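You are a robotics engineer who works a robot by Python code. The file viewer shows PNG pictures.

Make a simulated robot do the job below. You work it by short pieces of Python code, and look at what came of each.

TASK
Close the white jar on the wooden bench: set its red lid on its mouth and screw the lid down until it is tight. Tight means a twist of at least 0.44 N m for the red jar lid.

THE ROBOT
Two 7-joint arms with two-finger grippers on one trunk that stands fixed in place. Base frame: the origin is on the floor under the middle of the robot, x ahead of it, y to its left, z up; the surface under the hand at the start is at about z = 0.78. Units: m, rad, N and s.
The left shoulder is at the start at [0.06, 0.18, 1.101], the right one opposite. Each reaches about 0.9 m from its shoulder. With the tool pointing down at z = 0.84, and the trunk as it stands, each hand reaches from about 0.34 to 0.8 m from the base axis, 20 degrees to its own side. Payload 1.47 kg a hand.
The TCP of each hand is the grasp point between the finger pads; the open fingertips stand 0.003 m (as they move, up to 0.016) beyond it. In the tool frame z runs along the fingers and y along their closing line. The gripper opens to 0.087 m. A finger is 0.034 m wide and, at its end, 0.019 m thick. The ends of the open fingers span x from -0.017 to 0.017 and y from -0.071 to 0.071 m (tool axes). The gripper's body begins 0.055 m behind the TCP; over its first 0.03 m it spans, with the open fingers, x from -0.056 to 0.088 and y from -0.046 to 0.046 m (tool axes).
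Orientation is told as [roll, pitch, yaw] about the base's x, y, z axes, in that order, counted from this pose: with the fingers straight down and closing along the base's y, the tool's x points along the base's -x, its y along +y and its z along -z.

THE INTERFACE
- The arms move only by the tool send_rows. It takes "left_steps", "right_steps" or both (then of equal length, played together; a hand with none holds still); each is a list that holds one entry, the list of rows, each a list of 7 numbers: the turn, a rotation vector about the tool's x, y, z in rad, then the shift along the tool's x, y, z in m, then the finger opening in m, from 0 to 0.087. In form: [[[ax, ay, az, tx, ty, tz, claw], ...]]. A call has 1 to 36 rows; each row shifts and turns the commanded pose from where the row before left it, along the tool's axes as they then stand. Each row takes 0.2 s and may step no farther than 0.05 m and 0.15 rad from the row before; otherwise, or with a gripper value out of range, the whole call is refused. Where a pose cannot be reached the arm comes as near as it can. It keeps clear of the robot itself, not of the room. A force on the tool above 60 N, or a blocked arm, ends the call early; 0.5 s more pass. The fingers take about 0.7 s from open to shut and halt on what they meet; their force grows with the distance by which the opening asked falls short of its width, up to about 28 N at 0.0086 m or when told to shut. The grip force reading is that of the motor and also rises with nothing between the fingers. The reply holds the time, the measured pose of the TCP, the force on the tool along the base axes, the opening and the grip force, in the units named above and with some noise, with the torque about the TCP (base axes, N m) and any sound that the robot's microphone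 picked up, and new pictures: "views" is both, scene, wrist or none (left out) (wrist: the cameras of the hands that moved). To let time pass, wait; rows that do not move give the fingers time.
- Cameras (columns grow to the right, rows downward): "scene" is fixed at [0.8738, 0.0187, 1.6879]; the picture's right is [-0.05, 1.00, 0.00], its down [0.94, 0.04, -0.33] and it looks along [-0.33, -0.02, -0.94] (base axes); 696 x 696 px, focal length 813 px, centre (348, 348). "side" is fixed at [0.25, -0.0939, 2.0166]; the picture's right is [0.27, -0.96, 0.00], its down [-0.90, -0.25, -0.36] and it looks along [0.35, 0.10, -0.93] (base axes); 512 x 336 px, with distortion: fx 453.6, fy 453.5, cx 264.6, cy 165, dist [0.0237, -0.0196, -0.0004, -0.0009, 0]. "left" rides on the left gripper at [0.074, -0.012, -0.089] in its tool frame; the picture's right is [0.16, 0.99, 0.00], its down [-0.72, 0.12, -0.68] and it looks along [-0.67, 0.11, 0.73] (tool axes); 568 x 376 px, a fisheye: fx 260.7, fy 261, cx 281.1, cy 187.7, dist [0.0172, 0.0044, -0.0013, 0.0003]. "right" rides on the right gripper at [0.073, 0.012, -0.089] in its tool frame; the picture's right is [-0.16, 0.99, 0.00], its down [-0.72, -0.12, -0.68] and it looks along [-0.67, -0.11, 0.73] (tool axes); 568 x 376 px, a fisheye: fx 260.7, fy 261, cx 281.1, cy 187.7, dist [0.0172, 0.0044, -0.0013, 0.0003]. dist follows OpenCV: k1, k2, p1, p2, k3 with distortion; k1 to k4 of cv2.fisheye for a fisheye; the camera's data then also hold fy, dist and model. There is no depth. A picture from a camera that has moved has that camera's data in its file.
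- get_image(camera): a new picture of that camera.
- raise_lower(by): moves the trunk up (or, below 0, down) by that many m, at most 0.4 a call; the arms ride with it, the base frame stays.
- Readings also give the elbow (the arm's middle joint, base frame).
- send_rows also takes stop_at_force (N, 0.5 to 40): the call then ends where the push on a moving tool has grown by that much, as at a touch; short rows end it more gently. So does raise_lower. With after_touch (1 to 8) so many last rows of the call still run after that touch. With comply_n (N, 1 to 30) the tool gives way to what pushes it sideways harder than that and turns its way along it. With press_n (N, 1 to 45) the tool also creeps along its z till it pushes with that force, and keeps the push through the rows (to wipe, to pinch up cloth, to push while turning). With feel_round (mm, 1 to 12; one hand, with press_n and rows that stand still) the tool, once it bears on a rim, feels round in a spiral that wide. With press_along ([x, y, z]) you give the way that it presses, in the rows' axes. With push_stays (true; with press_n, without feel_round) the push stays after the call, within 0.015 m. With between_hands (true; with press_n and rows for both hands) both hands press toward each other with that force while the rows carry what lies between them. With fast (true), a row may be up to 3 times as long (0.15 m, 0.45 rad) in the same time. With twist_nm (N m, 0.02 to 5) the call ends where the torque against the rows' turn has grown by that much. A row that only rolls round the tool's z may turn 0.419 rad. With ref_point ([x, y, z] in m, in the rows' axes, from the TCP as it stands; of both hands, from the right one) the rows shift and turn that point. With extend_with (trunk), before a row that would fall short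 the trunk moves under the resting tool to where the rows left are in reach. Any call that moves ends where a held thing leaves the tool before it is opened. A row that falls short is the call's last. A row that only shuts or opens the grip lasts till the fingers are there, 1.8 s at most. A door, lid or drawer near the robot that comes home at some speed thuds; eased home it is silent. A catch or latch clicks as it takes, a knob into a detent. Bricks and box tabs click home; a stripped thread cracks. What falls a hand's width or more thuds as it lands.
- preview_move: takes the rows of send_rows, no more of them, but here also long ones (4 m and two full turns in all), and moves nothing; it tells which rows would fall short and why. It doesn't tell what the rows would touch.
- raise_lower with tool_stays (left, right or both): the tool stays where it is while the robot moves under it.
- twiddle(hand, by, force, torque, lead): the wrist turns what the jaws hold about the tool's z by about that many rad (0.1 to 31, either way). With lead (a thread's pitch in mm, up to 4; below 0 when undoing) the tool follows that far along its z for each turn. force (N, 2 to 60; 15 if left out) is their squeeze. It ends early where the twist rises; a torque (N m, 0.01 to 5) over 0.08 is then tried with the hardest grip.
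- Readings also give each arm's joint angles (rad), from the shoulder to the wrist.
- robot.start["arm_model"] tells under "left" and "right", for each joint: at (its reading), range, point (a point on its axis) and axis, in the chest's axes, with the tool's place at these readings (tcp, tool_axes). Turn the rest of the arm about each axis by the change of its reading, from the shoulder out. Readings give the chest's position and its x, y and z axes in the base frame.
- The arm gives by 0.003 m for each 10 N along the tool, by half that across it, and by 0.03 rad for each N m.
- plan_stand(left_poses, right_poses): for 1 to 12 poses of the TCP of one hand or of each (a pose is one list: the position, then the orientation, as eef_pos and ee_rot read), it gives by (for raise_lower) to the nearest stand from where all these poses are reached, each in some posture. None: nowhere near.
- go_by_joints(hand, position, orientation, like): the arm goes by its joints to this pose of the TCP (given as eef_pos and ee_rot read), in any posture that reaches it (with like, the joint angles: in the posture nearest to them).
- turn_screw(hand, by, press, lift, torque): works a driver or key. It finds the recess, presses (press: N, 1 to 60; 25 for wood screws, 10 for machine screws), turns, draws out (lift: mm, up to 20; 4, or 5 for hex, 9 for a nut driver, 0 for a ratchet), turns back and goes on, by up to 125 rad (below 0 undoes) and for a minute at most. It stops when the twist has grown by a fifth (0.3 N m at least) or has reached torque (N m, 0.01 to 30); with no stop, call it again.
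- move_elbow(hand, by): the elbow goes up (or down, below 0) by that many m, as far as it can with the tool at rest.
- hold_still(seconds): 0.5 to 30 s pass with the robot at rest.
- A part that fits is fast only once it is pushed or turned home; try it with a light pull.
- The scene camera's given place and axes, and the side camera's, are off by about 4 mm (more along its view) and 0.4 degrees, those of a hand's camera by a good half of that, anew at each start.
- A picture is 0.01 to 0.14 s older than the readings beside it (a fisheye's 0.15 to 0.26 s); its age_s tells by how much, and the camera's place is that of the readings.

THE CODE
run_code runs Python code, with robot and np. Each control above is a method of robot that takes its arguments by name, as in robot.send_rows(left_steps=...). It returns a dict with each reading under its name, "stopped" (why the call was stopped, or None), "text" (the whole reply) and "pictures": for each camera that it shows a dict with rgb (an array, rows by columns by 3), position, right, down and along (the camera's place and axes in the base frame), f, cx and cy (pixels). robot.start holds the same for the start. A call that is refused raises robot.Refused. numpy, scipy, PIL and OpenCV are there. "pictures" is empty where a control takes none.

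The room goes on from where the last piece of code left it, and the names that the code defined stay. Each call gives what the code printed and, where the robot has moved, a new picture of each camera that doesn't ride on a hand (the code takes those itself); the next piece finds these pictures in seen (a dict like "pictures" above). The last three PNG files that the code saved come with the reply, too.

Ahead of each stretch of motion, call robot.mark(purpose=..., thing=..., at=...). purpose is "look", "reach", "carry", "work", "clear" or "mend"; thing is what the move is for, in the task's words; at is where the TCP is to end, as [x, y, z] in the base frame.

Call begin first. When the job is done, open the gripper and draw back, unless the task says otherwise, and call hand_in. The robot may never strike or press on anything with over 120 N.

Request:
begin()

```text
The code runs in /workdir/runs/start0.
time: 0.0
left_eef_pos: [0.4608, 0.2105, 1.0688]
left_ee_rot: [-0.001, -0.001, 0.001]
left_force: [0.4, 0.2, 0.4]
left_ft_torque: [-0.02, 0.04, -0.02]
left_width: 0.0868
left_grasp_force: 0.0
left_joint angles: [-0.077, 0.227, -0.014, 2.035, -0.431, 0.949, 0.328]
left_elbow: [0.1788, 0.2883, 1.429]
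right_eef_pos: [0.4622, -0.2651, 1.0251]
right_ee_rot: [-0.001, 0.001, 0.0]
right_force: [-0.1, -0.8, 0.7]
right_ft_torque: [0.01, -0.01, 0.0]
right_width: 0.0867
right_grasp_force: 0.0
right_joint angles: [-0.115, 0.279, -0.246, 2.054, -0.391, 0.813, 0.15]
right_elbow: [0.1945, -0.2905, 1.4216]
trunk travel left (down, up): [-0.1, 0.13]
chest position: [0.0304, -0.0, 1.1]
chest axes: [[1.0, 0.0, 0.0], [0.0, 1.0, 0.0], [0.0, 0.0, 1.0]]
at 0 s; pictures: scene, side
```

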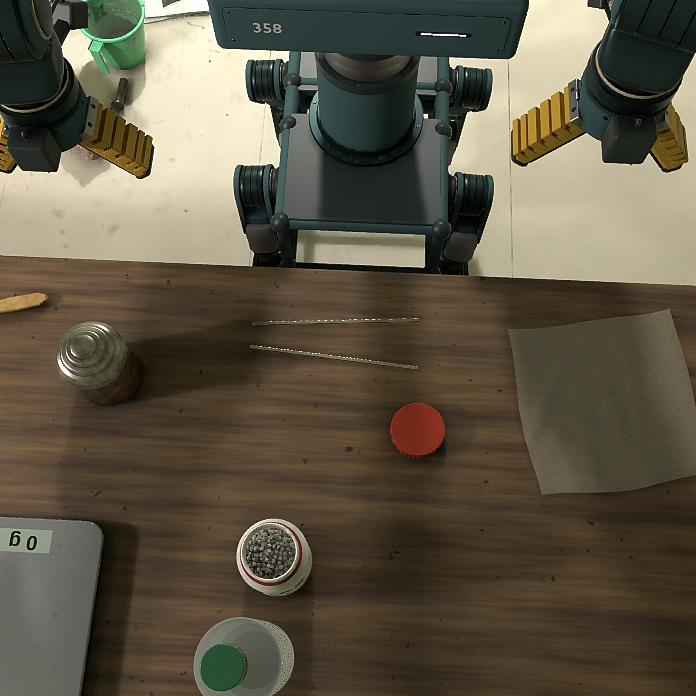

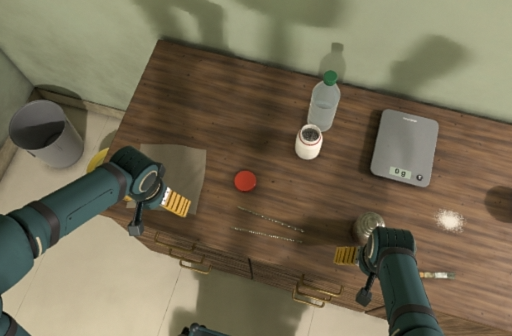

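```python
import cv2
from PIL import Image
S=robot.start
print(S.keys())
for k,v in S['pictures'].items():
    print(k,{a:(b if a!='rgb' else b.shape) for a,b in v.items()})
print(S['arm_model'])
def crop(p,x0,y0,x1,y1,s,name):
    im=p['rgb'][y0:y1,x0:x1]
    im=cv2.resize(im,None,fx=s,fy=s,interpolation=cv2.INTER_CUBIC)
    Image.fromarray(im).save(name)
crop(S['pictures']['scene'],170,380,470,696,3,'a.png')
crop(S['pictures']['side'],210,50,370,210,6,'b.png')
```

```text
dict_keys(['stopped', 'text', 'time', 'left_eef_pos', 'left_ee_rot', 'left_force', 'left_ft_torque', 'left_width', 'left_grasp_force', 'left_joint angles', 'left_elbow', 'right_eef_pos', 'right_ee_rot', 'right_force', 'right_ft_torque', 'right_width', 'right_grasp_force', 'right_joint angles', 'right_elbow', 'trunk travel left (down, up)', 'chest position', 'chest axes', 'pictures', 'arm_model'])
scene {'position': array([0.8738, 0.0187, 1.6879]), 'right': array([-0.0477,  0.9989,  0.    ]), 'down': array([ 0.9414,  0.0449, -0.3342]), 'along': array([-0.3338, -0.0159, -0.9425]), 'f': 813.4, 'cx': 348.0, 'cy': 348.0, 'age_s': 0.025, 'rgb': (696, 696, 3)}
right {'position': array([ 0.3881, -0.2514,  1.1137]), 'right': array([0.1584, 0.9873, 0.0013]), 'down': array([ 0.7243, -0.117 ,  0.6794]), 'along': array([ 0.671 , -0.1066, -0.7337]), 'f': 260.7, 'cx': 281.1, 'cy': 187.7, 'fy': 261.0, 'dist': array([ 0.0172,  0.0044, -0.0013,  0.0003]), 'model': 'fisheye', 'age_s': 0.182, 'rgb': (376, 568, 3)}
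left {'position': array([0.3864, 0.1994, 1.1573]), 'right': array([-1.577e-01,  9.875e-01,  2.000e-04]), 'down': array([0.7241, 0.1154, 0.68  ]), 'along': array([ 0.6714,  0.1074, -0.7332]), 'f': 260.7, 'cx': 281.1, 'cy': 187.7, 'fy': 261.0, 'dist': array([ 0.0172,  0.0044, -0.0013,  0.0003]), 'model': 'fisheye', 'age_s': 0.195, 'rgb': (376, 568, 3)}
side {'position': array([ 0.25  , -0.0939,  2.0166]), 'right': array([ 0.2724, -0.9622,  0.    ]), 'down': array([-0.8959, -0.2537, -0.3647]), 'along': array([ 0.3509,  0.0994, -0.9311]), 'f': 453.6, 'cx': 264.6, 'cy': 165.0, 'fy': 453.5, 'dist': array([ 0.0237, -0.0196, -0.0004, -0.0009,  0.    ]), 'model': 'radial', 'age_s': 0.023, 'rgb': (336, 512, 3)}
{'left': {'at': [-0.07732, 0.22654, -0.01396, 2.03436, -0.43022, 0.94928, 0.32882], 'range': [[-2.25147, 2.25147], [-1.46608, 2.05949], [-2.56563, 2.56563], [0.03491, 2.56563], [-2.86234, 2.86234], [-2.00713, 2.00713], [-3.00197, 3.00197]], 'point': [[0.03, 0.1229, -0.1556], [0.03, 0.1797, 0.0], [0.0545, 0.2144, 0.1006], [0.148, 0.2903, 0.3282], [0.2546, 0.2705, 0.2934], [0.4305, 0.2105, 0.1605], [0.4305, 0.2105, 0.0905]], 'axis': [[0.0, 0.3429, 0.9394], [0.0773, 0.9366, -0.3419], [-0.224, -0.3178, -0.9213], [0.0638, 0.9385, -0.3393], [-0.7697, 0.2626, 0.5818], [0.3229, 0.9464, 0.0], [-0.0005, 0.0002, 1.0]], 'slides': [False, False, False, False, False, False, False], 'tcp': [0.4306, 0.2104, -0.0319], 'tool_axes': [[-1.0, 0.0, -0.0005], [0.0, 1.0, -0.0002], [0.0005, -0.0002, -1.0]]}, 'right': {'at': [-0.11537, 0.27873, -0.24592, 2.05373, -0.3906, 0.81315, 0.14957], 'range': [[-2.25147, 2.25147], [-1.46608, 2.05949], [-2.56563, 2.56563], [0.03491, 2.56563], [-2.86234, 2.86234], [-2.00713, 2.00713], [-3.00197, 3.00197]], 'point': [[0.03, -0.1229, -0.1556], [0.03, -0.1797, 0.0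], [0.0598, -0.2125, 0.0998], [0.1653, -0.2902, 0.3216], [0.2682, -0.2891, 0.2729], [0.4323, -0.2643, 0.1159], [0.4323, -0.2643, 0.0459]], 'axis': [[0.0, 0.3429, -0.9394], [-0.115, 0.9331, 0.3406], [0.2732, -0.3, 0.914], [0.1209, 0.9533, 0.2767], [0.7183, 0.1084, -0.6872], [-0.149, 0.9888, 0.0002], [0.0, 0.0002, -1.0]], 'slides': [False, False, False, False, False, False, False], 'tcp': [0.4323, -0.2643, -0.0765], 'tool_axes': [[-1.0, 0.0, 0.0], [0.0, 1.0, 0.0002], [0.0, 0.0002, -1.0]]}}
at 0 s; pictures: a.png, b.png
```

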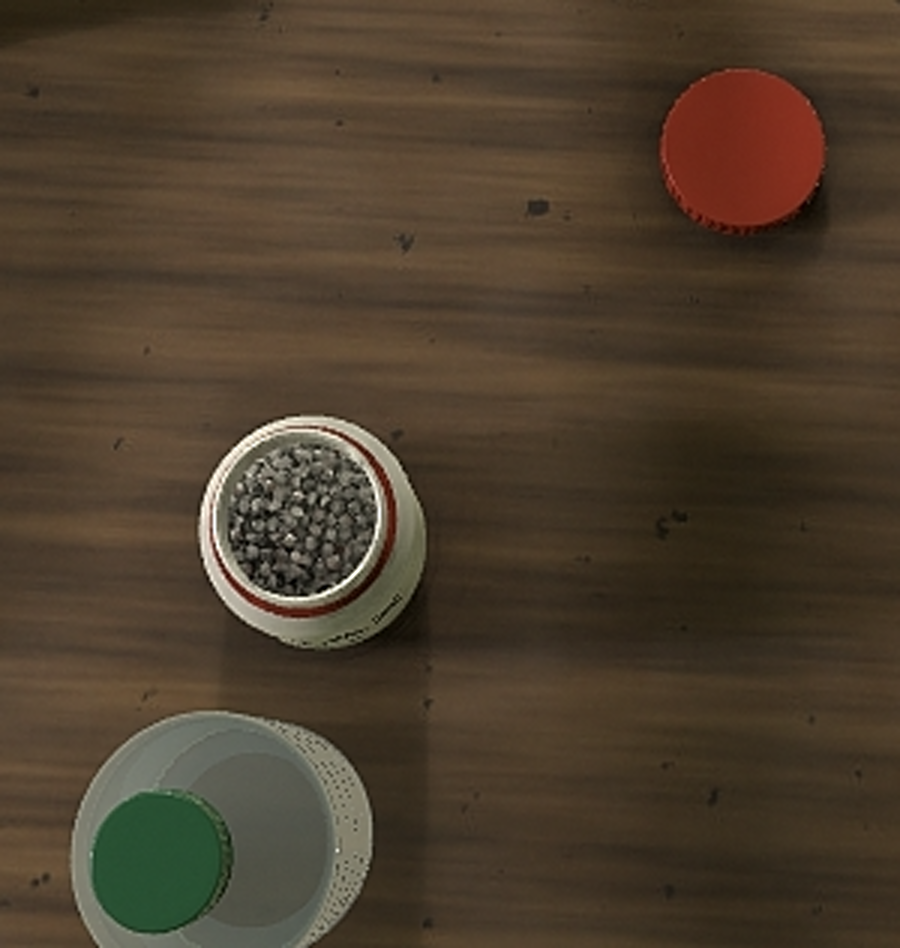

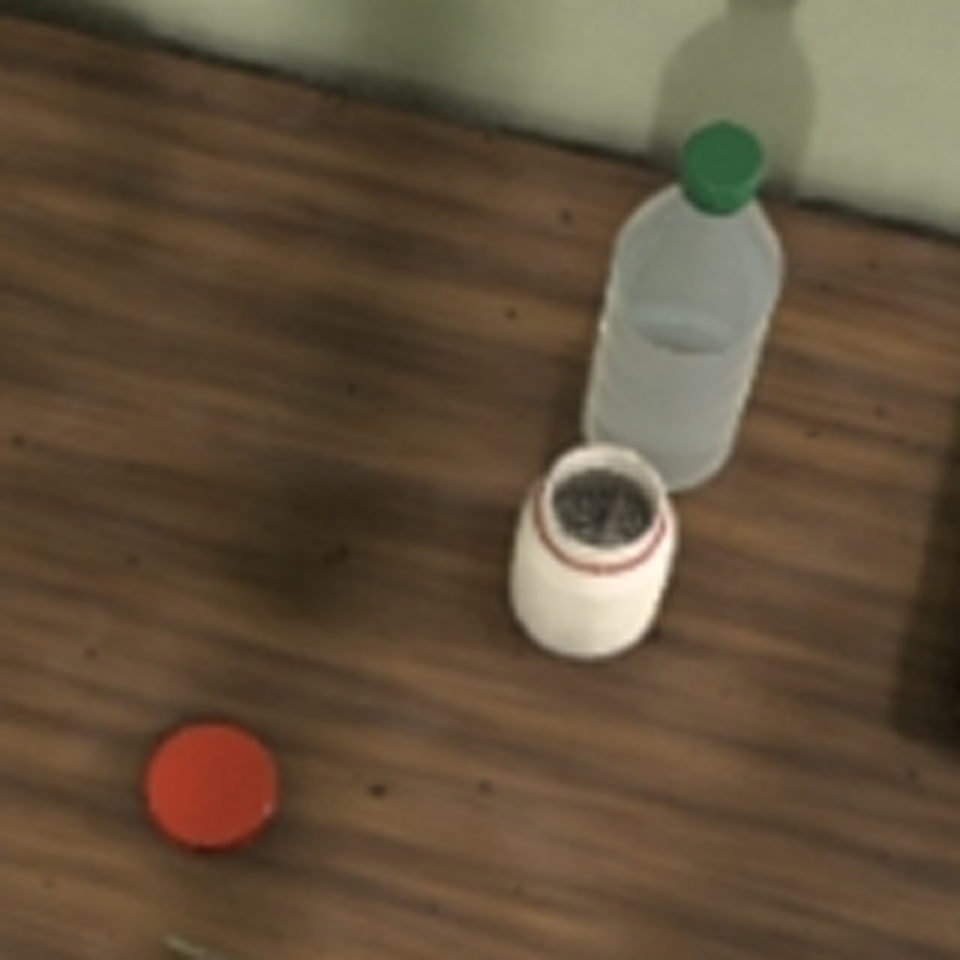

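```python
def ray(p,u,v):
    f=p['f']; fy=p.get('fy',f)
    K=np.array([[f,0,p['cx']],[0,fy,p['cy']],[0,0,1.]])
    pt=np.array([[[u,v]]],float)
    if p.get('model')=='fisheye':
        x,y=cv2.fisheye.undistortPoints(pt,K,np.array(p['dist'],float))[0,0]
    elif p.get('model')=='radial':
        x,y=cv2.undistortPoints(pt,K,np.array(p['dist'],float))[0,0]
    else:
        x,y=(u-p['cx'])/f,(v-p['cy'])/f
    d=x*np.array(p['right'])+y*np.array(p['down'])+np.array(p['along'])
    return np.array(p['position']),d/np.linalg.norm(d)
def proj(p,P):
    P=np.atleast_2d(P)-np.array(p['position'])
    Q=np.stack([P@p['right'],P@p['down'],P@p['along']],1)
    f=p['f']; fy=p.get('fy',f)
    K=np.array([[f,0,p['cx']],[0,fy,p['cy']],[0,0,1.]])
    if p.get('model')=='fisheye':
        r=np.hypot(Q[:,0],Q[:,1]); th=np.arctan2(r,Q[:,2]); k=p['dist']
        td=th*(1+k[0]*th**2+k[1]*th**4+k[2]*th**6+k[3]*th**8)
        return np.stack([p['cx']+f*td*Q[:,0]/r,p['cy']+fy*td*Q[:,1]/r],1)
    d=np.array(p['dist'],float) if 'dist' in p else np.zeros(5)
    return cv2.projectPoints(Q,np.zeros(3),np.zeros(3),K,d)[0][:,0]
def onz(p,u,v,z):
    o,d=ray(p,u,v); return o+d*(z-o[2])/d[2]
def tri(obs):
    A=np.zeros((3,3));b=np.zeros(3);rs=[ray(*o) for o in obs]
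    for o,d in rs:
        M=np.eye(3)-np.outer(d,d);A+=M;b+=M@o
    P=np.linalg.solve(A,b)
    return P,[np.linalg.norm(np.cross(P-o,d)) for o,d in rs]
P0=S['pictures'];sc=P0['scene'];sd=P0['side']
def c(x,y,x0,y0,s): return (x0+(x+.5)/s-.5,y0+(y+.5)/s-.5)
print('lid',tri([(sc,*c(743,147,170,380,3)),(sd,*c(211,784,210,50,6))]))
print('mouth',tri([(sc,*c(298,515,170,380,3)),(sd,*c(604,498,210,50,6))]))
print('bottle',tri([(sc,*c(157,863,170,380,3)),(sd,*c(724,158,210,50,6))]))
print('spot',tri([(sc,*c(537,207,170,380,3)),(sd,*c(378,790,210,50,6))]))
print('spot2',tri([(sc,*c(405,241,170,380,3)),(sd,*c(485,787,210,50,6))]))
crop(P0['left'],0,0,568,376,2,'a.png')
crop(P0['right'],0,0,568,376,2,'b.png')
```

```text
lid (array([0.65016788, 0.08240167, 0.79341533]), [np.float64(0.003880663530622446), np.float64(0.00388066353062253)])
mouth (array([ 0.8012777 , -0.06439531,  0.88677867]), [np.float64(0.003757847992229355), np.float64(0.0037578479922293667)])
bottle (array([ 0.90126796, -0.07903163,  1.02585676]), [np.float64(0.0034541604034207104), np.float64(0.0034541604034208184)])
spot (array([0.67362314, 0.00609476, 0.77893119]), [np.float64(0.0038533216238559884), np.float64(0.003853321623855958)])
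spot2 (array([ 0.68903306, -0.04305516,  0.77873222]), [np.float64(0.003931730680335615), np.float64(0.003931730680335596)])
at 0 s; pictures: a.png, b.png
```

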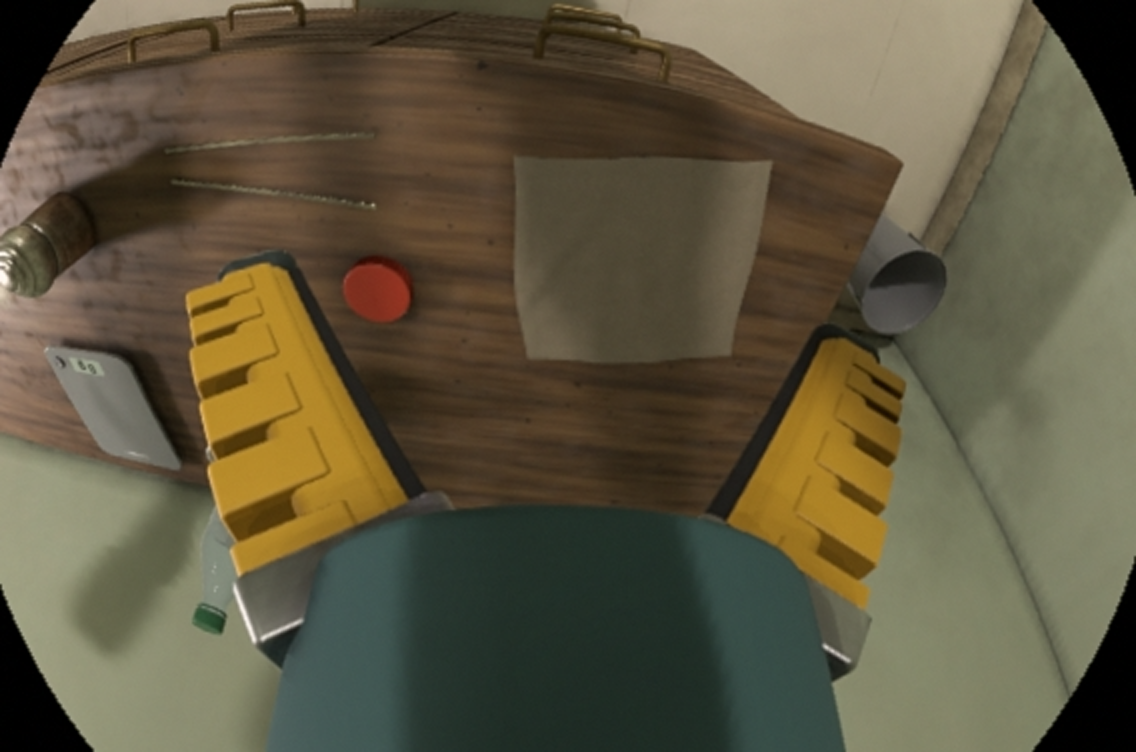

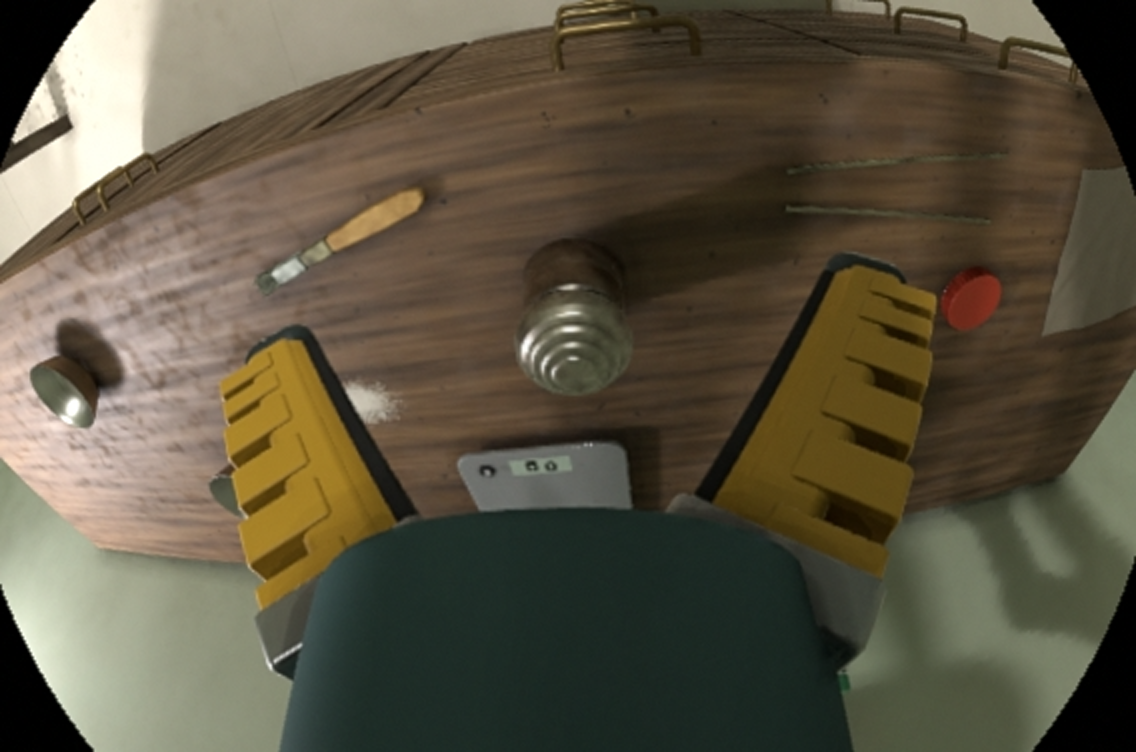

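```python
from scipy.spatial.transform import Rotation as Rot
print(robot.plan_stand(left_poses=[[0.801,-0.064,0.885,0,0,0]])['text'])
print(robot.plan_stand(right_poses=[[0.801,-0.064,0.885,0,0,0]])['text'])
for x,y in [(0.74,-0.04),(0.72,-0.03),(0.70,-0.02),(0.68,-0.02)]:
    print(x,y,robot.plan_stand(left_poses=[[x,y,0.885,0,0,0],[x,y,0.93,0,0,0]])['text'])
print('mill',tri([(sc,90,348),(P0['right'],287,184)]))
print(onz(sc,112,373,0.779))
crop(sc,480,0,696,200,4,'a.png')
crop(sd,90,130,210,250,7,'b.png')
crop(sd,320,195,440,315,7,'c.png')
```

```text
by: None
by: None
0.74 -0.04 by: None
0.72 -0.03 by: None
0.7 -0.02 by: None
0.68 -0.02 by: 0.0
mill (array([ 0.59939602, -0.27326214,  0.87499265]), [np.float64(0.00478281599696964), np.float64(0.004782815996969582)])
[ 0.5961745  -0.27162718  0.779     ]
at 0 s; pictures: scene, side, a.png, b.png, c.png
```

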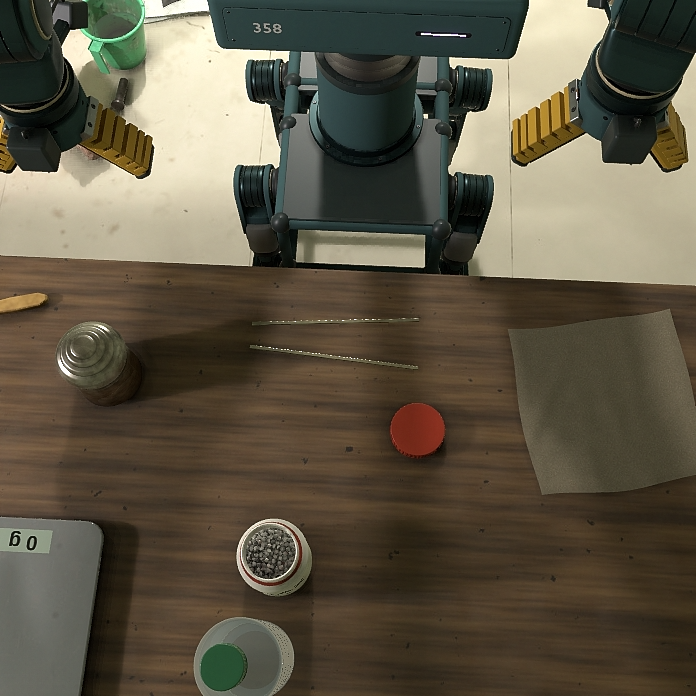

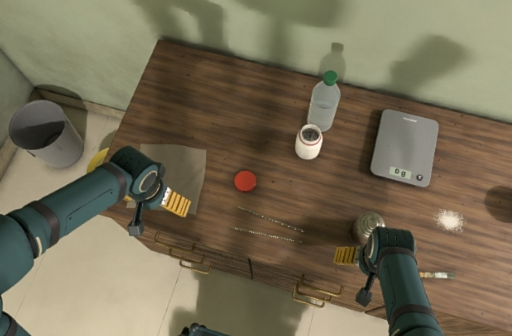

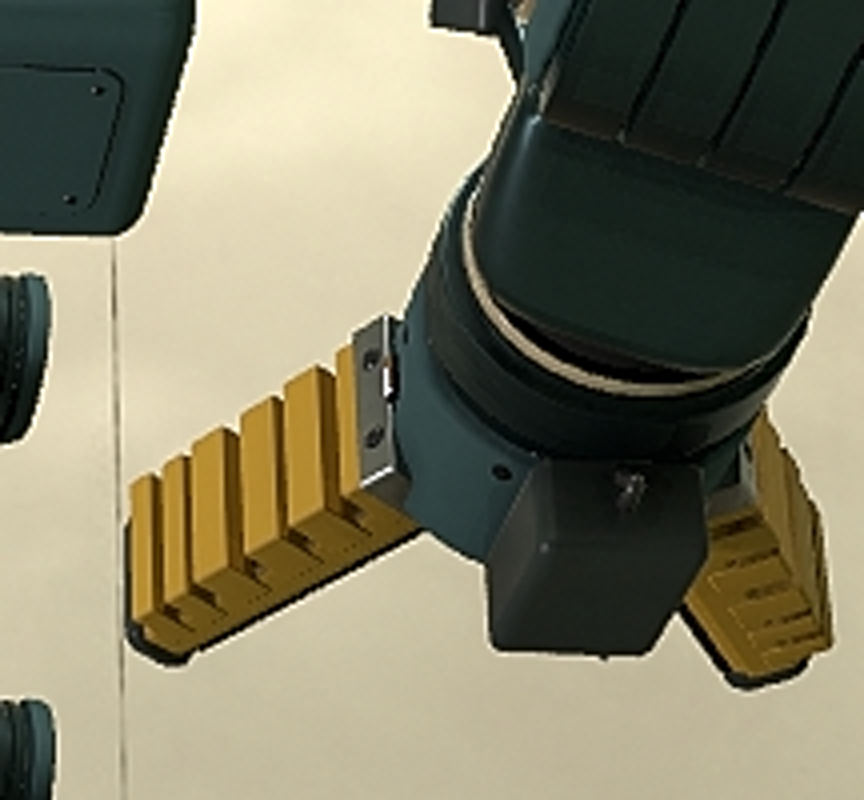

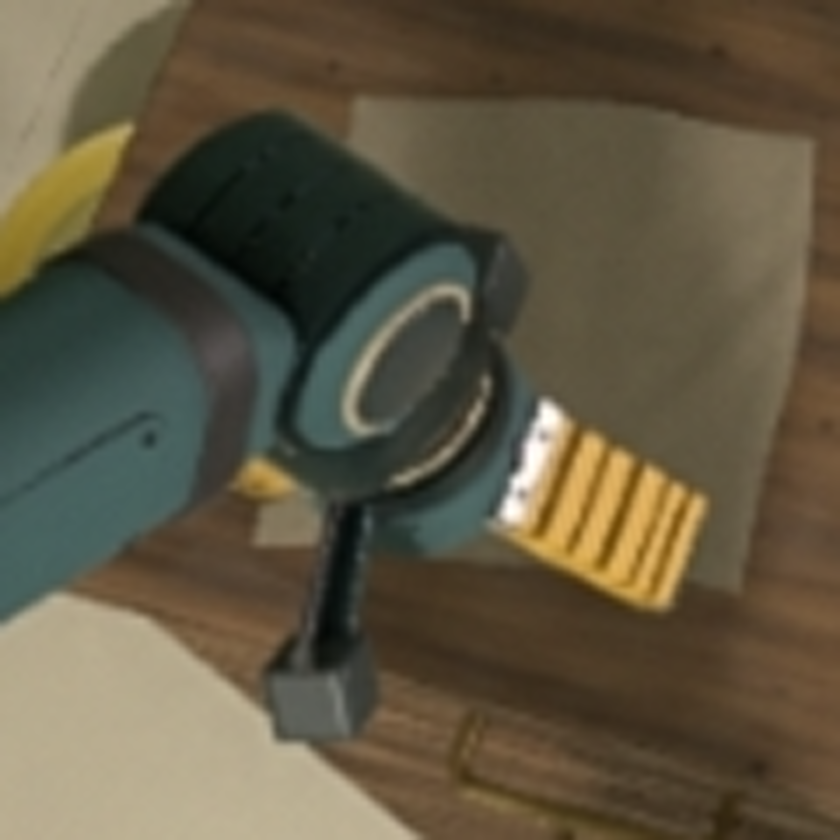

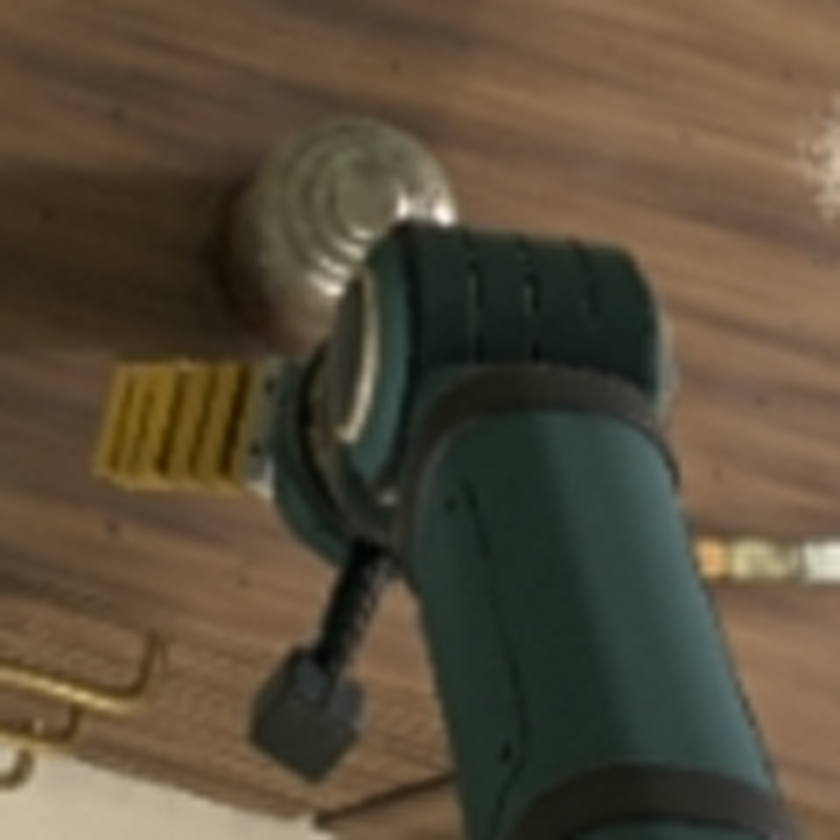

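```python
def grab(cam,n=1):
    ps=[robot.get_image(camera=cam)['pictures'][cam] for i in range(n)]
    p=dict(ps[-1]); p['rgb']=np.mean([q['rgb'] for q in ps],0).round().astype(np.uint8)
    for k in ['position','right','down','along']: p[k]=np.mean([q[k] for q in ps],0)
    return p
A={k:grab(k,4) for k in ['scene','side','left','right']}
def rect(p,z,x0=0.45,x1=1.0,y0=-0.45,y1=0.45,res=0.001):
    xs=np.arange(x0,x1,res);ys=np.arange(y0,y1,res)
    X,Y=np.meshgrid(xs,ys,indexing='ij')
    uv=proj(p,np.stack([X.ravel(),Y.ravel(),np.full(X.size,z)],1)).reshape(*X.shape,2).astype(np.float32)
    return cv2.remap(p['rgb'],uv[...,0],uv[...,1],cv2.INTER_CUBIC)
Rr={k:rect(A[k],0.779) for k in A}
Image.fromarray(np.vstack([np.hstack([Rr['scene'],Rr['side']]),np.hstack([Rr['left'],Rr['right']])])).save('a.png')
crop(A['scene'],225,505,325,605,9,'b.png')
crop(A['side'],280,110,340,170,15,'c.png')
```

```text
at 0 s; pictures: a.png, b.png, c.png
```

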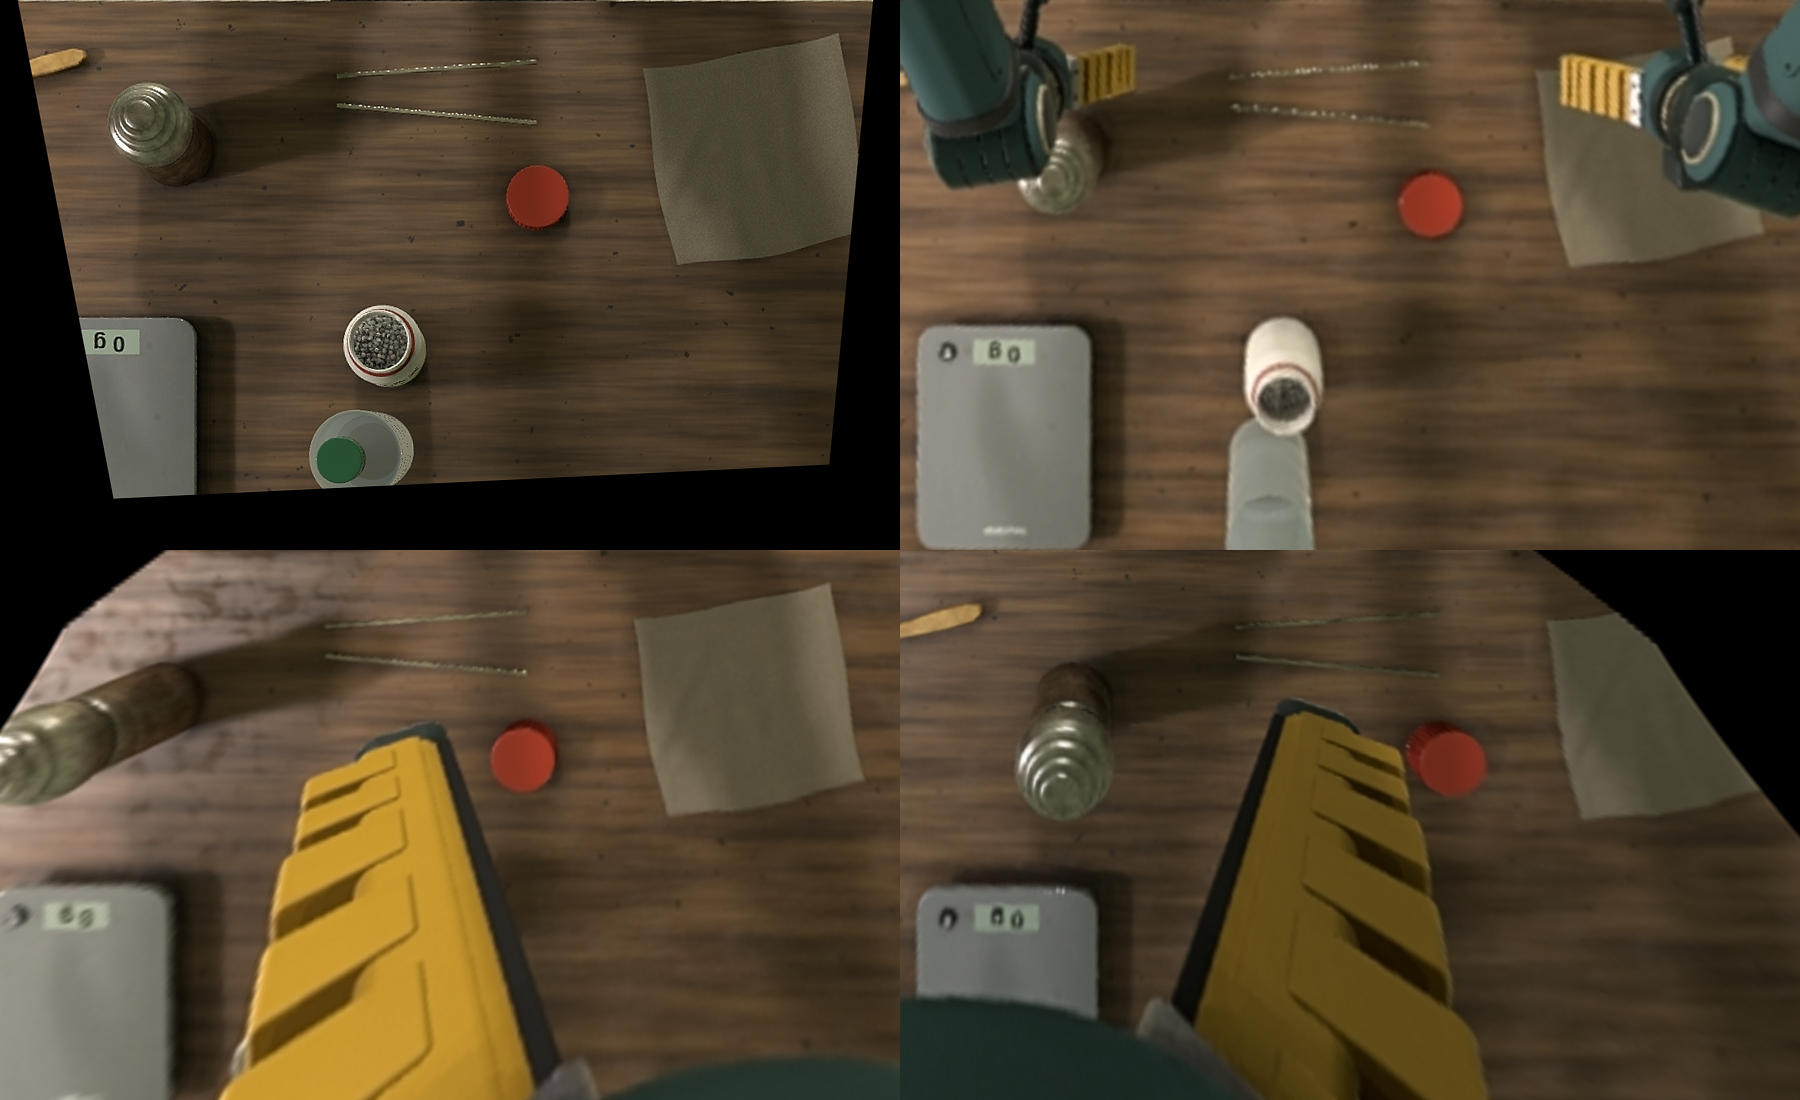

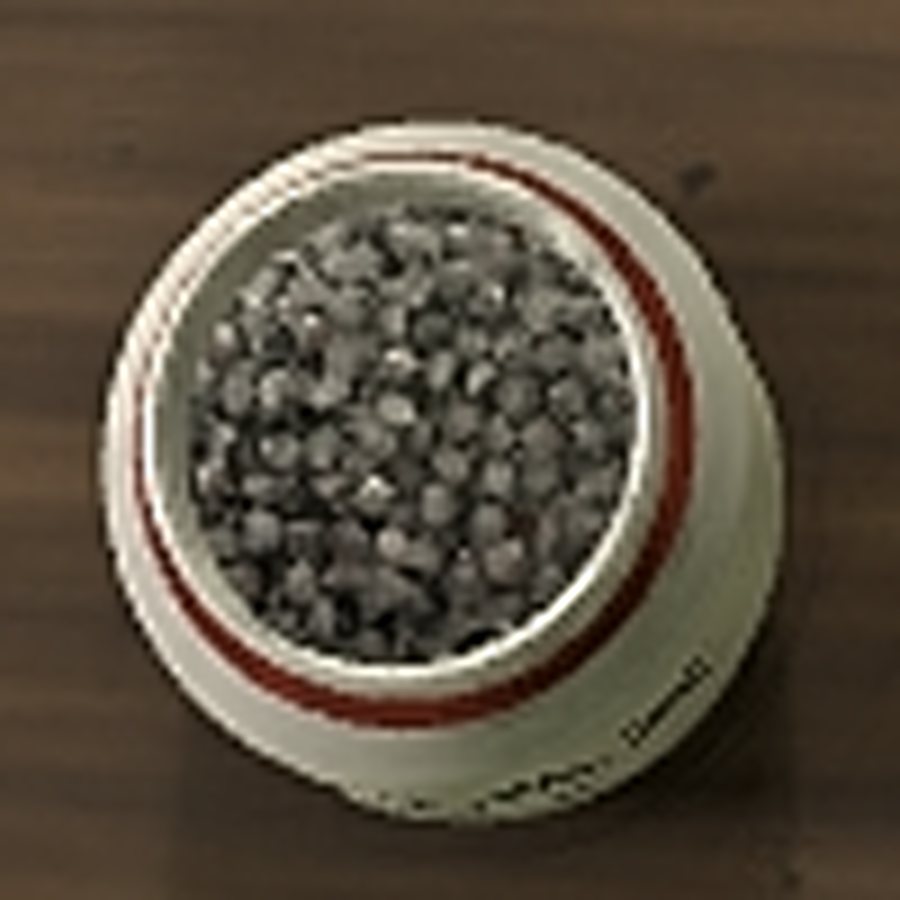

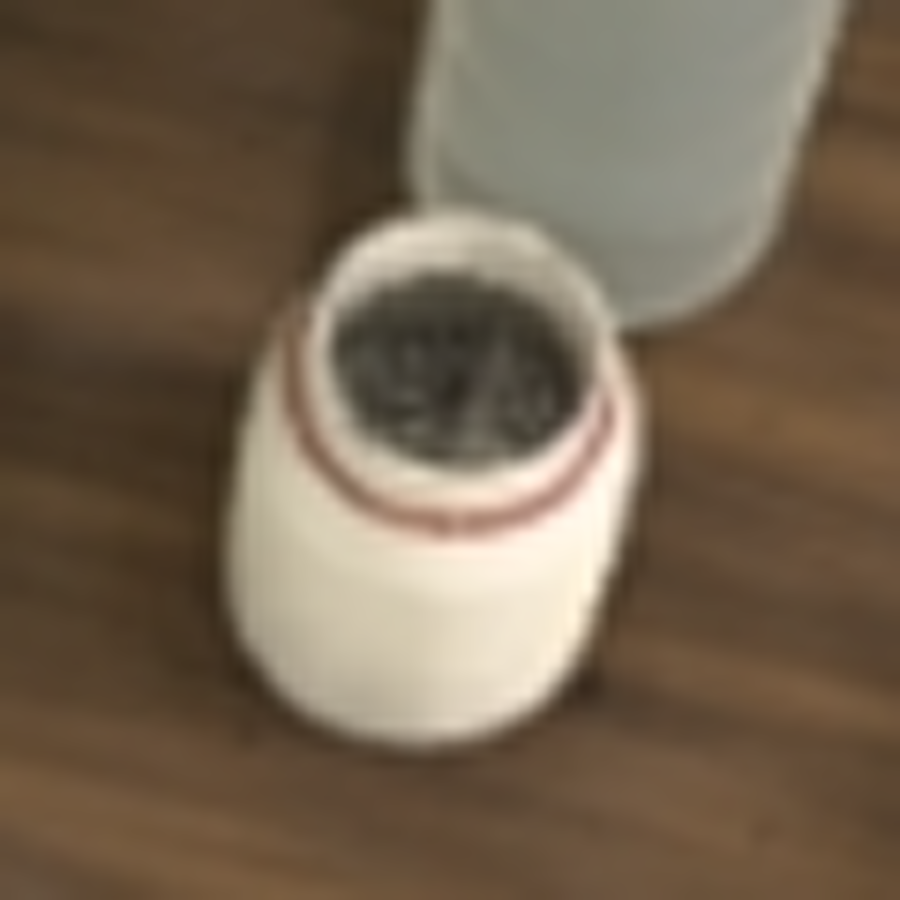

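```python
from scipy.optimize import least_squares
def adj(p,w):
    q=dict(p); R=Rot.from_rotvec(w[3:6]).as_matrix()
    q['position']=np.array(p['position'])+w[:3]
    for k in ['right','down','along']: q[k]=R@np.array(p[k])
    return q
def hp(im,s1=1.5,s2=10):
    g=np.log(im.astype(np.float32).mean(2)+8)
    return cv2.GaussianBlur(g,(0,0),s1)-cv2.GaussianBlur(g,(0,0),s2)
X0,Y0=0.45,-0.45
def matches(pa,pb,z,hw=28,sr=16,thr=0.7,step=20,s1=1.8):
    ra,rb=rect(pa,z),rect(pb,z)
    ga,gb=hp(ra,s1),hp(rb,s1)
    out=[]
    excl=[(0.65,0.085,0.045),(0.81,-0.065,0.06),(0.86,-0.065,0.05),(0.92,-0.085,0.07),(0.59,-0.285,0.075),(0.64,-0.29,0.06)]
    for i in range(hw+sr,ga.shape[0]-hw-sr,step):
        for j in range(hw+sr,ga.shape[1]-hw-sr,step):
            x,y=X0+i*.001,Y0+j*.001
            if any(np.hypot(x-a,y-b)<r+hw*.001 for a,b,r in excl): continue
            if x>0.73 and y<-0.2: continue
            t=ga[i-hw:i+hw+1,j-hw:j+hw+1]
            if ra[i-hw-10:i+hw+10,j-hw-10:j+hw+10].sum(2).min()<5: continue
            r=cv2.matchTemplate(gb[i-hw-sr:i+hw+sr+1,j-hw-sr:j+hw+sr+1],t,cv2.TM_CCOEFF_NORMED)
            a,b=np.unravel_index(r.argmax(),r.shape)
            if r.max()<thr or min(a,b)<1 or max(a,b)>2*sr-1: continue
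            H=-np.array([[r[a+1,b]+r[a-1,b]-2*r[a,b],(r[a+1,b+1]+r[a-1,b-1]-r[a+1,b-1]-r[a-1,b+1])/4],[0,r[a,b+1]+r[a,b-1]-2*r[a,b]]]);H[1,0]=H[0,1]
            if np.linalg.eigvalsh(H)[0]<0.004: continue
            d=np.linalg.solve(H,np.array([r[a+1,b]-r[a-1,b],r[a,b+1]-r[a,b-1]])/2)
            Pa=np.array([x,y,z]);Pb=Pa+np.array([a-sr+d[0],b-sr+d[1],0])*.001
            out.append((proj(pa,Pa)[0],proj(pb,Pb)[0],Pa,Pb-Pa,r.max()))
    return out
M={k:matches(A['scene'],A[k],0.776) for k in ['side','left','right']}
for k in M:
    print(k,len(M[k]))
    for m in M[k][::max(1,len(M[k])//10)]: print('  ',m[2].round(3),(m[3]*1000).round(1),round(m[4],2))
```

```text
side 207
   [ 0.494 -0.186  0.776] [ 2.  -1.6  0. ] 0.91
   [0.514 0.094 0.776] [ 3.  -5.8  0. ] 0.81
   [ 0.554 -0.086  0.776] [ 3.5 -6.6  0. ] 0.81
   [0.574 0.134 0.776] [ 3.2 -7.4  0. ] 0.96
   [0.614 0.174 0.776] [ 3.2 -8.4  0. ] 0.97
   [ 0.674 -0.066  0.776] [ 2.5 -7.6  0. ] 0.95
   [0.694 0.194 0.776] [ 3.1 -8.7  0. ] 0.97
   [0.734 0.254 0.776] [ 4.3 -7.   0. ] 0.94
   [0.774 0.234 0.776] [ 3.1 -8.2  0. ] 0.97
   [0.814 0.054 0.776] [ 2.7 -7.5  0. ] 0.93
   [0.854 0.294 0.776] [ 2.6 -8.8  0. ] 0.97
left 190
   [0.494 0.054 0.776] [  2.9 -10.9   0. ] 0.89
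   [0.514 0.374 0.776] [ 1.9 -8.5  0. ] 0.94
   [ 0.554 -0.086  0.776] [  3.6 -14.3   0. ] 0.9
   [ 0.574 -0.106  0.776] [  3.6 -14.3   0. ] 0.9
   [0.594 0.154 0.776] [ 2.  -9.9  0. ] 0.98
   [0.614 0.354 0.776] [ 1.8 -8.1  0. ] 0.92
   [0.654 0.334 0.776] [ 2.8 -8.7  0. ] 0.88
   [0.714 0.194 0.776] [  2.7 -10.8   0. ] 0.97
   [0.774 0.094 0.776] [  3.2 -10.    0. ] 0.89
   [0.794 0.334 0.776] [ 2.2 -9.6  0. ] 0.92
right 155
   [ 0.494 -0.366  0.776] [ 7.8 -3.   0. ] 0.77
   [ 0.514 -0.166  0.776] [ 2.5 -1.3  0. ] 0.97
   [0.534 0.194 0.776] [4.6 7.1 0. ] 0.96
   [ 0.574 -0.166  0.776] [ 3.2 -1.2  0. ] 0.97
   [ 0.594 -0.146  0.776] [ 4.  -0.8  0. ] 0.97
   [0.614 0.214 0.776] [5.7 7.9 0. ] 0.96
   [0.654 0.174 0.776] [5.6 6.5 0. ] 0.98
   [0.694 0.214 0.776] [8.1 7.8 0. ] 0.92
   [0.734 0.234 0.776] [9.1 8.3 0. ] 0.91
   [0.774 0.254 0.776] [7.8 6.8 0. ] 0.93
   [0.814 0.234 0.776] [7.8 5.7 0. ] 0.91
at 0 s; pictures: none, as the robot has not moved
```

```python
names=['scene','side','left','right']
def onz_many(p,uv,z):
    return np.array([onz(p,u,v,z) for u,v in uv])
def norm_pts(p,uv):
    out=[]
    for u,v in uv:
        o,d=ray(p,u,v); out.append(d)
    return np.array(out)
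D={k:(norm_pts(A['scene'],[m[0] for m in M[k]]),norm_pts(A[k],[m[1] for m in M[k]])) for k in M}
def hit(p,w,d,z):
    d=Rot.from_rotvec(w[3:6]).apply(d);o=p['position']+w[:3]
    return o+d*((z-o[2])/d[:,2])[:,None]
sig={'scene':(0.003,0.005),'side':(0.003,0.005),'left':(0.0016,0.003),'right':(0.0016,0.003)}
def res(x):
    z=x[-1];W={k:x[6*i:6*i+6] for i,k in enumerate(names)}
    r=[]
    for k in M:
        e=(hit(A['scene'],W['scene'],D[k][0],z)-hit(A[k],W[k],D[k][1],z))[:,:2].ravel()/0.0008
        r.append(np.sign(e)*np.sqrt(np.log1p(e**2)))
    for k in names: r.append(W[k][:3]/sig[k][0]);r.append(W[k][3:]/sig[k][1])
    return np.concatenate(r)
x=np.zeros(25);x[-1]=0.78;x[1]=-0.005
s=least_squares(res,x,x_scale=0.001)
W={k:s.x[6*i:6*i+6] for i,k in enumerate(names)};ZT=s.x[-1]
print(ZT);[print(k,(W[k]*1000).round(1)) for k in names]
for k in M:
    e=(hit(A['scene'],W['scene'],D[k][0],ZT)-hit(A[k],W[k],D[k][1],ZT))[:,:2]
    print(k,np.median(abs(e),0)*1000)
print(np.sqrt(np.diag(np.linalg.inv(s.jac.T@s.jac))).round(4))
B={k:adj(A[k],W[k]) for k in names}
sc,sd=B['scene'],B['side']
print('lid',tri([(sc,*c(743,147,170,380,3)),(sd,*c(211,784,210,50,6)),(B['left'],*c(377,292,0,0,2)),(B['right'],*c(974,300,0,0,2))]))
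print('mouth',tri([(sc,*c(396,420,225,505,9)),(sd,*c(462,345,280,110,15))]))
print('bottle',tri([(sc,*c(157,863,170,380,3)),(sd,*c(724,158,210,50,6))]))
print('mill',tri([(sc,88,344),(B['right'],287,185)]))
```

```text
0.7849099680218908
scene [-2.  -3.3 -0.  -3.4 -0.3  0.7]
side [-0.9 -0.9 -2.6  1.1 -2.   3.4]
left [ 0.4  0.9  0.7  0.9 -5.5  0.1]
right [ 0.4  0.3  0.  -5.8 -5.8 -0.1]
side [0.21104677 0.40148516]
left [0.39192803 0.30039579]
right [0.29205821 0.5547002 ]
[0.0019 0.0016 0.0015 0.0012 0.0016 0.0017 0.0019 0.002  0.0022 0.0014
 0.0015 0.0017 0.0011 0.0012 0.0011 0.0011 0.0009 0.0017 0.0011 0.0012
 0.0012 0.0007 0.0007 0.0017 0.0017]
lid (array([0.6489152 , 0.07987094, 0.79622389]), [np.float64(0.00041146096235677575), np.float64(0.0009212373380154862), np.float64(0.0003186930150787311), np.float64(0.000940539231969785)])
mouth (array([ 0.79933529, -0.06631861,  0.89399611]), [np.float64(0.00014390061916504164), np.float64(0.0001439006191649634)])
bottle (array([ 0.89838344, -0.08013147,  1.03218232]), [np.float64(0.000146399742600166), np.float64(0.00014639974260019454)])
mill (array([ 0.59626696, -0.27626359,  0.8848749 ]), [np.float64(0.002098844280762169), np.float64(0.002098844280762102)])
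at 0 s; pictures: none, as the robot has not moved
```

```python
def circ(cx,cy,z,r,n=90):
    t=np.linspace(0,2*np.pi,n,endpoint=False)
    return np.stack([cx+r*np.cos(t),cy+r*np.sin(t),np.full(n,z)],1)
def over(p,curves,ctr,hw,s):
    u,v=proj(p,np.array(ctr))[0]; x0,y0=int(u-hw),int(v-hw)
    pad=cv2.copyMakeBorder(p['rgb'],300,300,300,300,cv2.BORDER_CONSTANT)
    im=cv2.resize(pad[y0+300:y0+300+2*hw,x0+300:x0+300+2*hw],None,fx=s,fy=s,interpolation=cv2.INTER_CUBIC)
    cols=[(0,255,0),(0,200,255),(255,255,0),(255,0,255),(0,0,255),(255,128,0)]
    for i,C in enumerate(curves):
        for a,b in proj(p,C):
            cv2.circle(im,(int(round((a-x0+.5)*s-.5)),int(round((b-y0+.5)*s-.5))),1,cols[i%6],-1)
    return im
J=np.array([0.7993,-0.0663])
cur=[circ(*J,0.894,0.0275),circ(*J,0.879,0.0305),circ(*J,0.862,0.0355),circ(*J,0.787,0.0355)]
Image.fromarray(np.hstack([over(sc,cur,[*J,0.85],48,9),over(sd,cur,[*J,0.85],24,18)])).save('a.png')
L=np.array([0.6489,0.0799])
cur=[circ(*L,0.7975,0.0305),circ(*L,0.7845,0.0305)]
Image.fromarray(np.vstack([np.hstack([over(sc,cur,[*L,0.79],36,8),over(sd,cur,[*L,0.79],18,16)]),np.hstack([over(B['left'],cur,[*L,0.79],24,12),over(B['right'],cur,[*L,0.79],24,12)])])).save('b.png')
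```

```text
at 0 s; pictures: a.png, b.png
```

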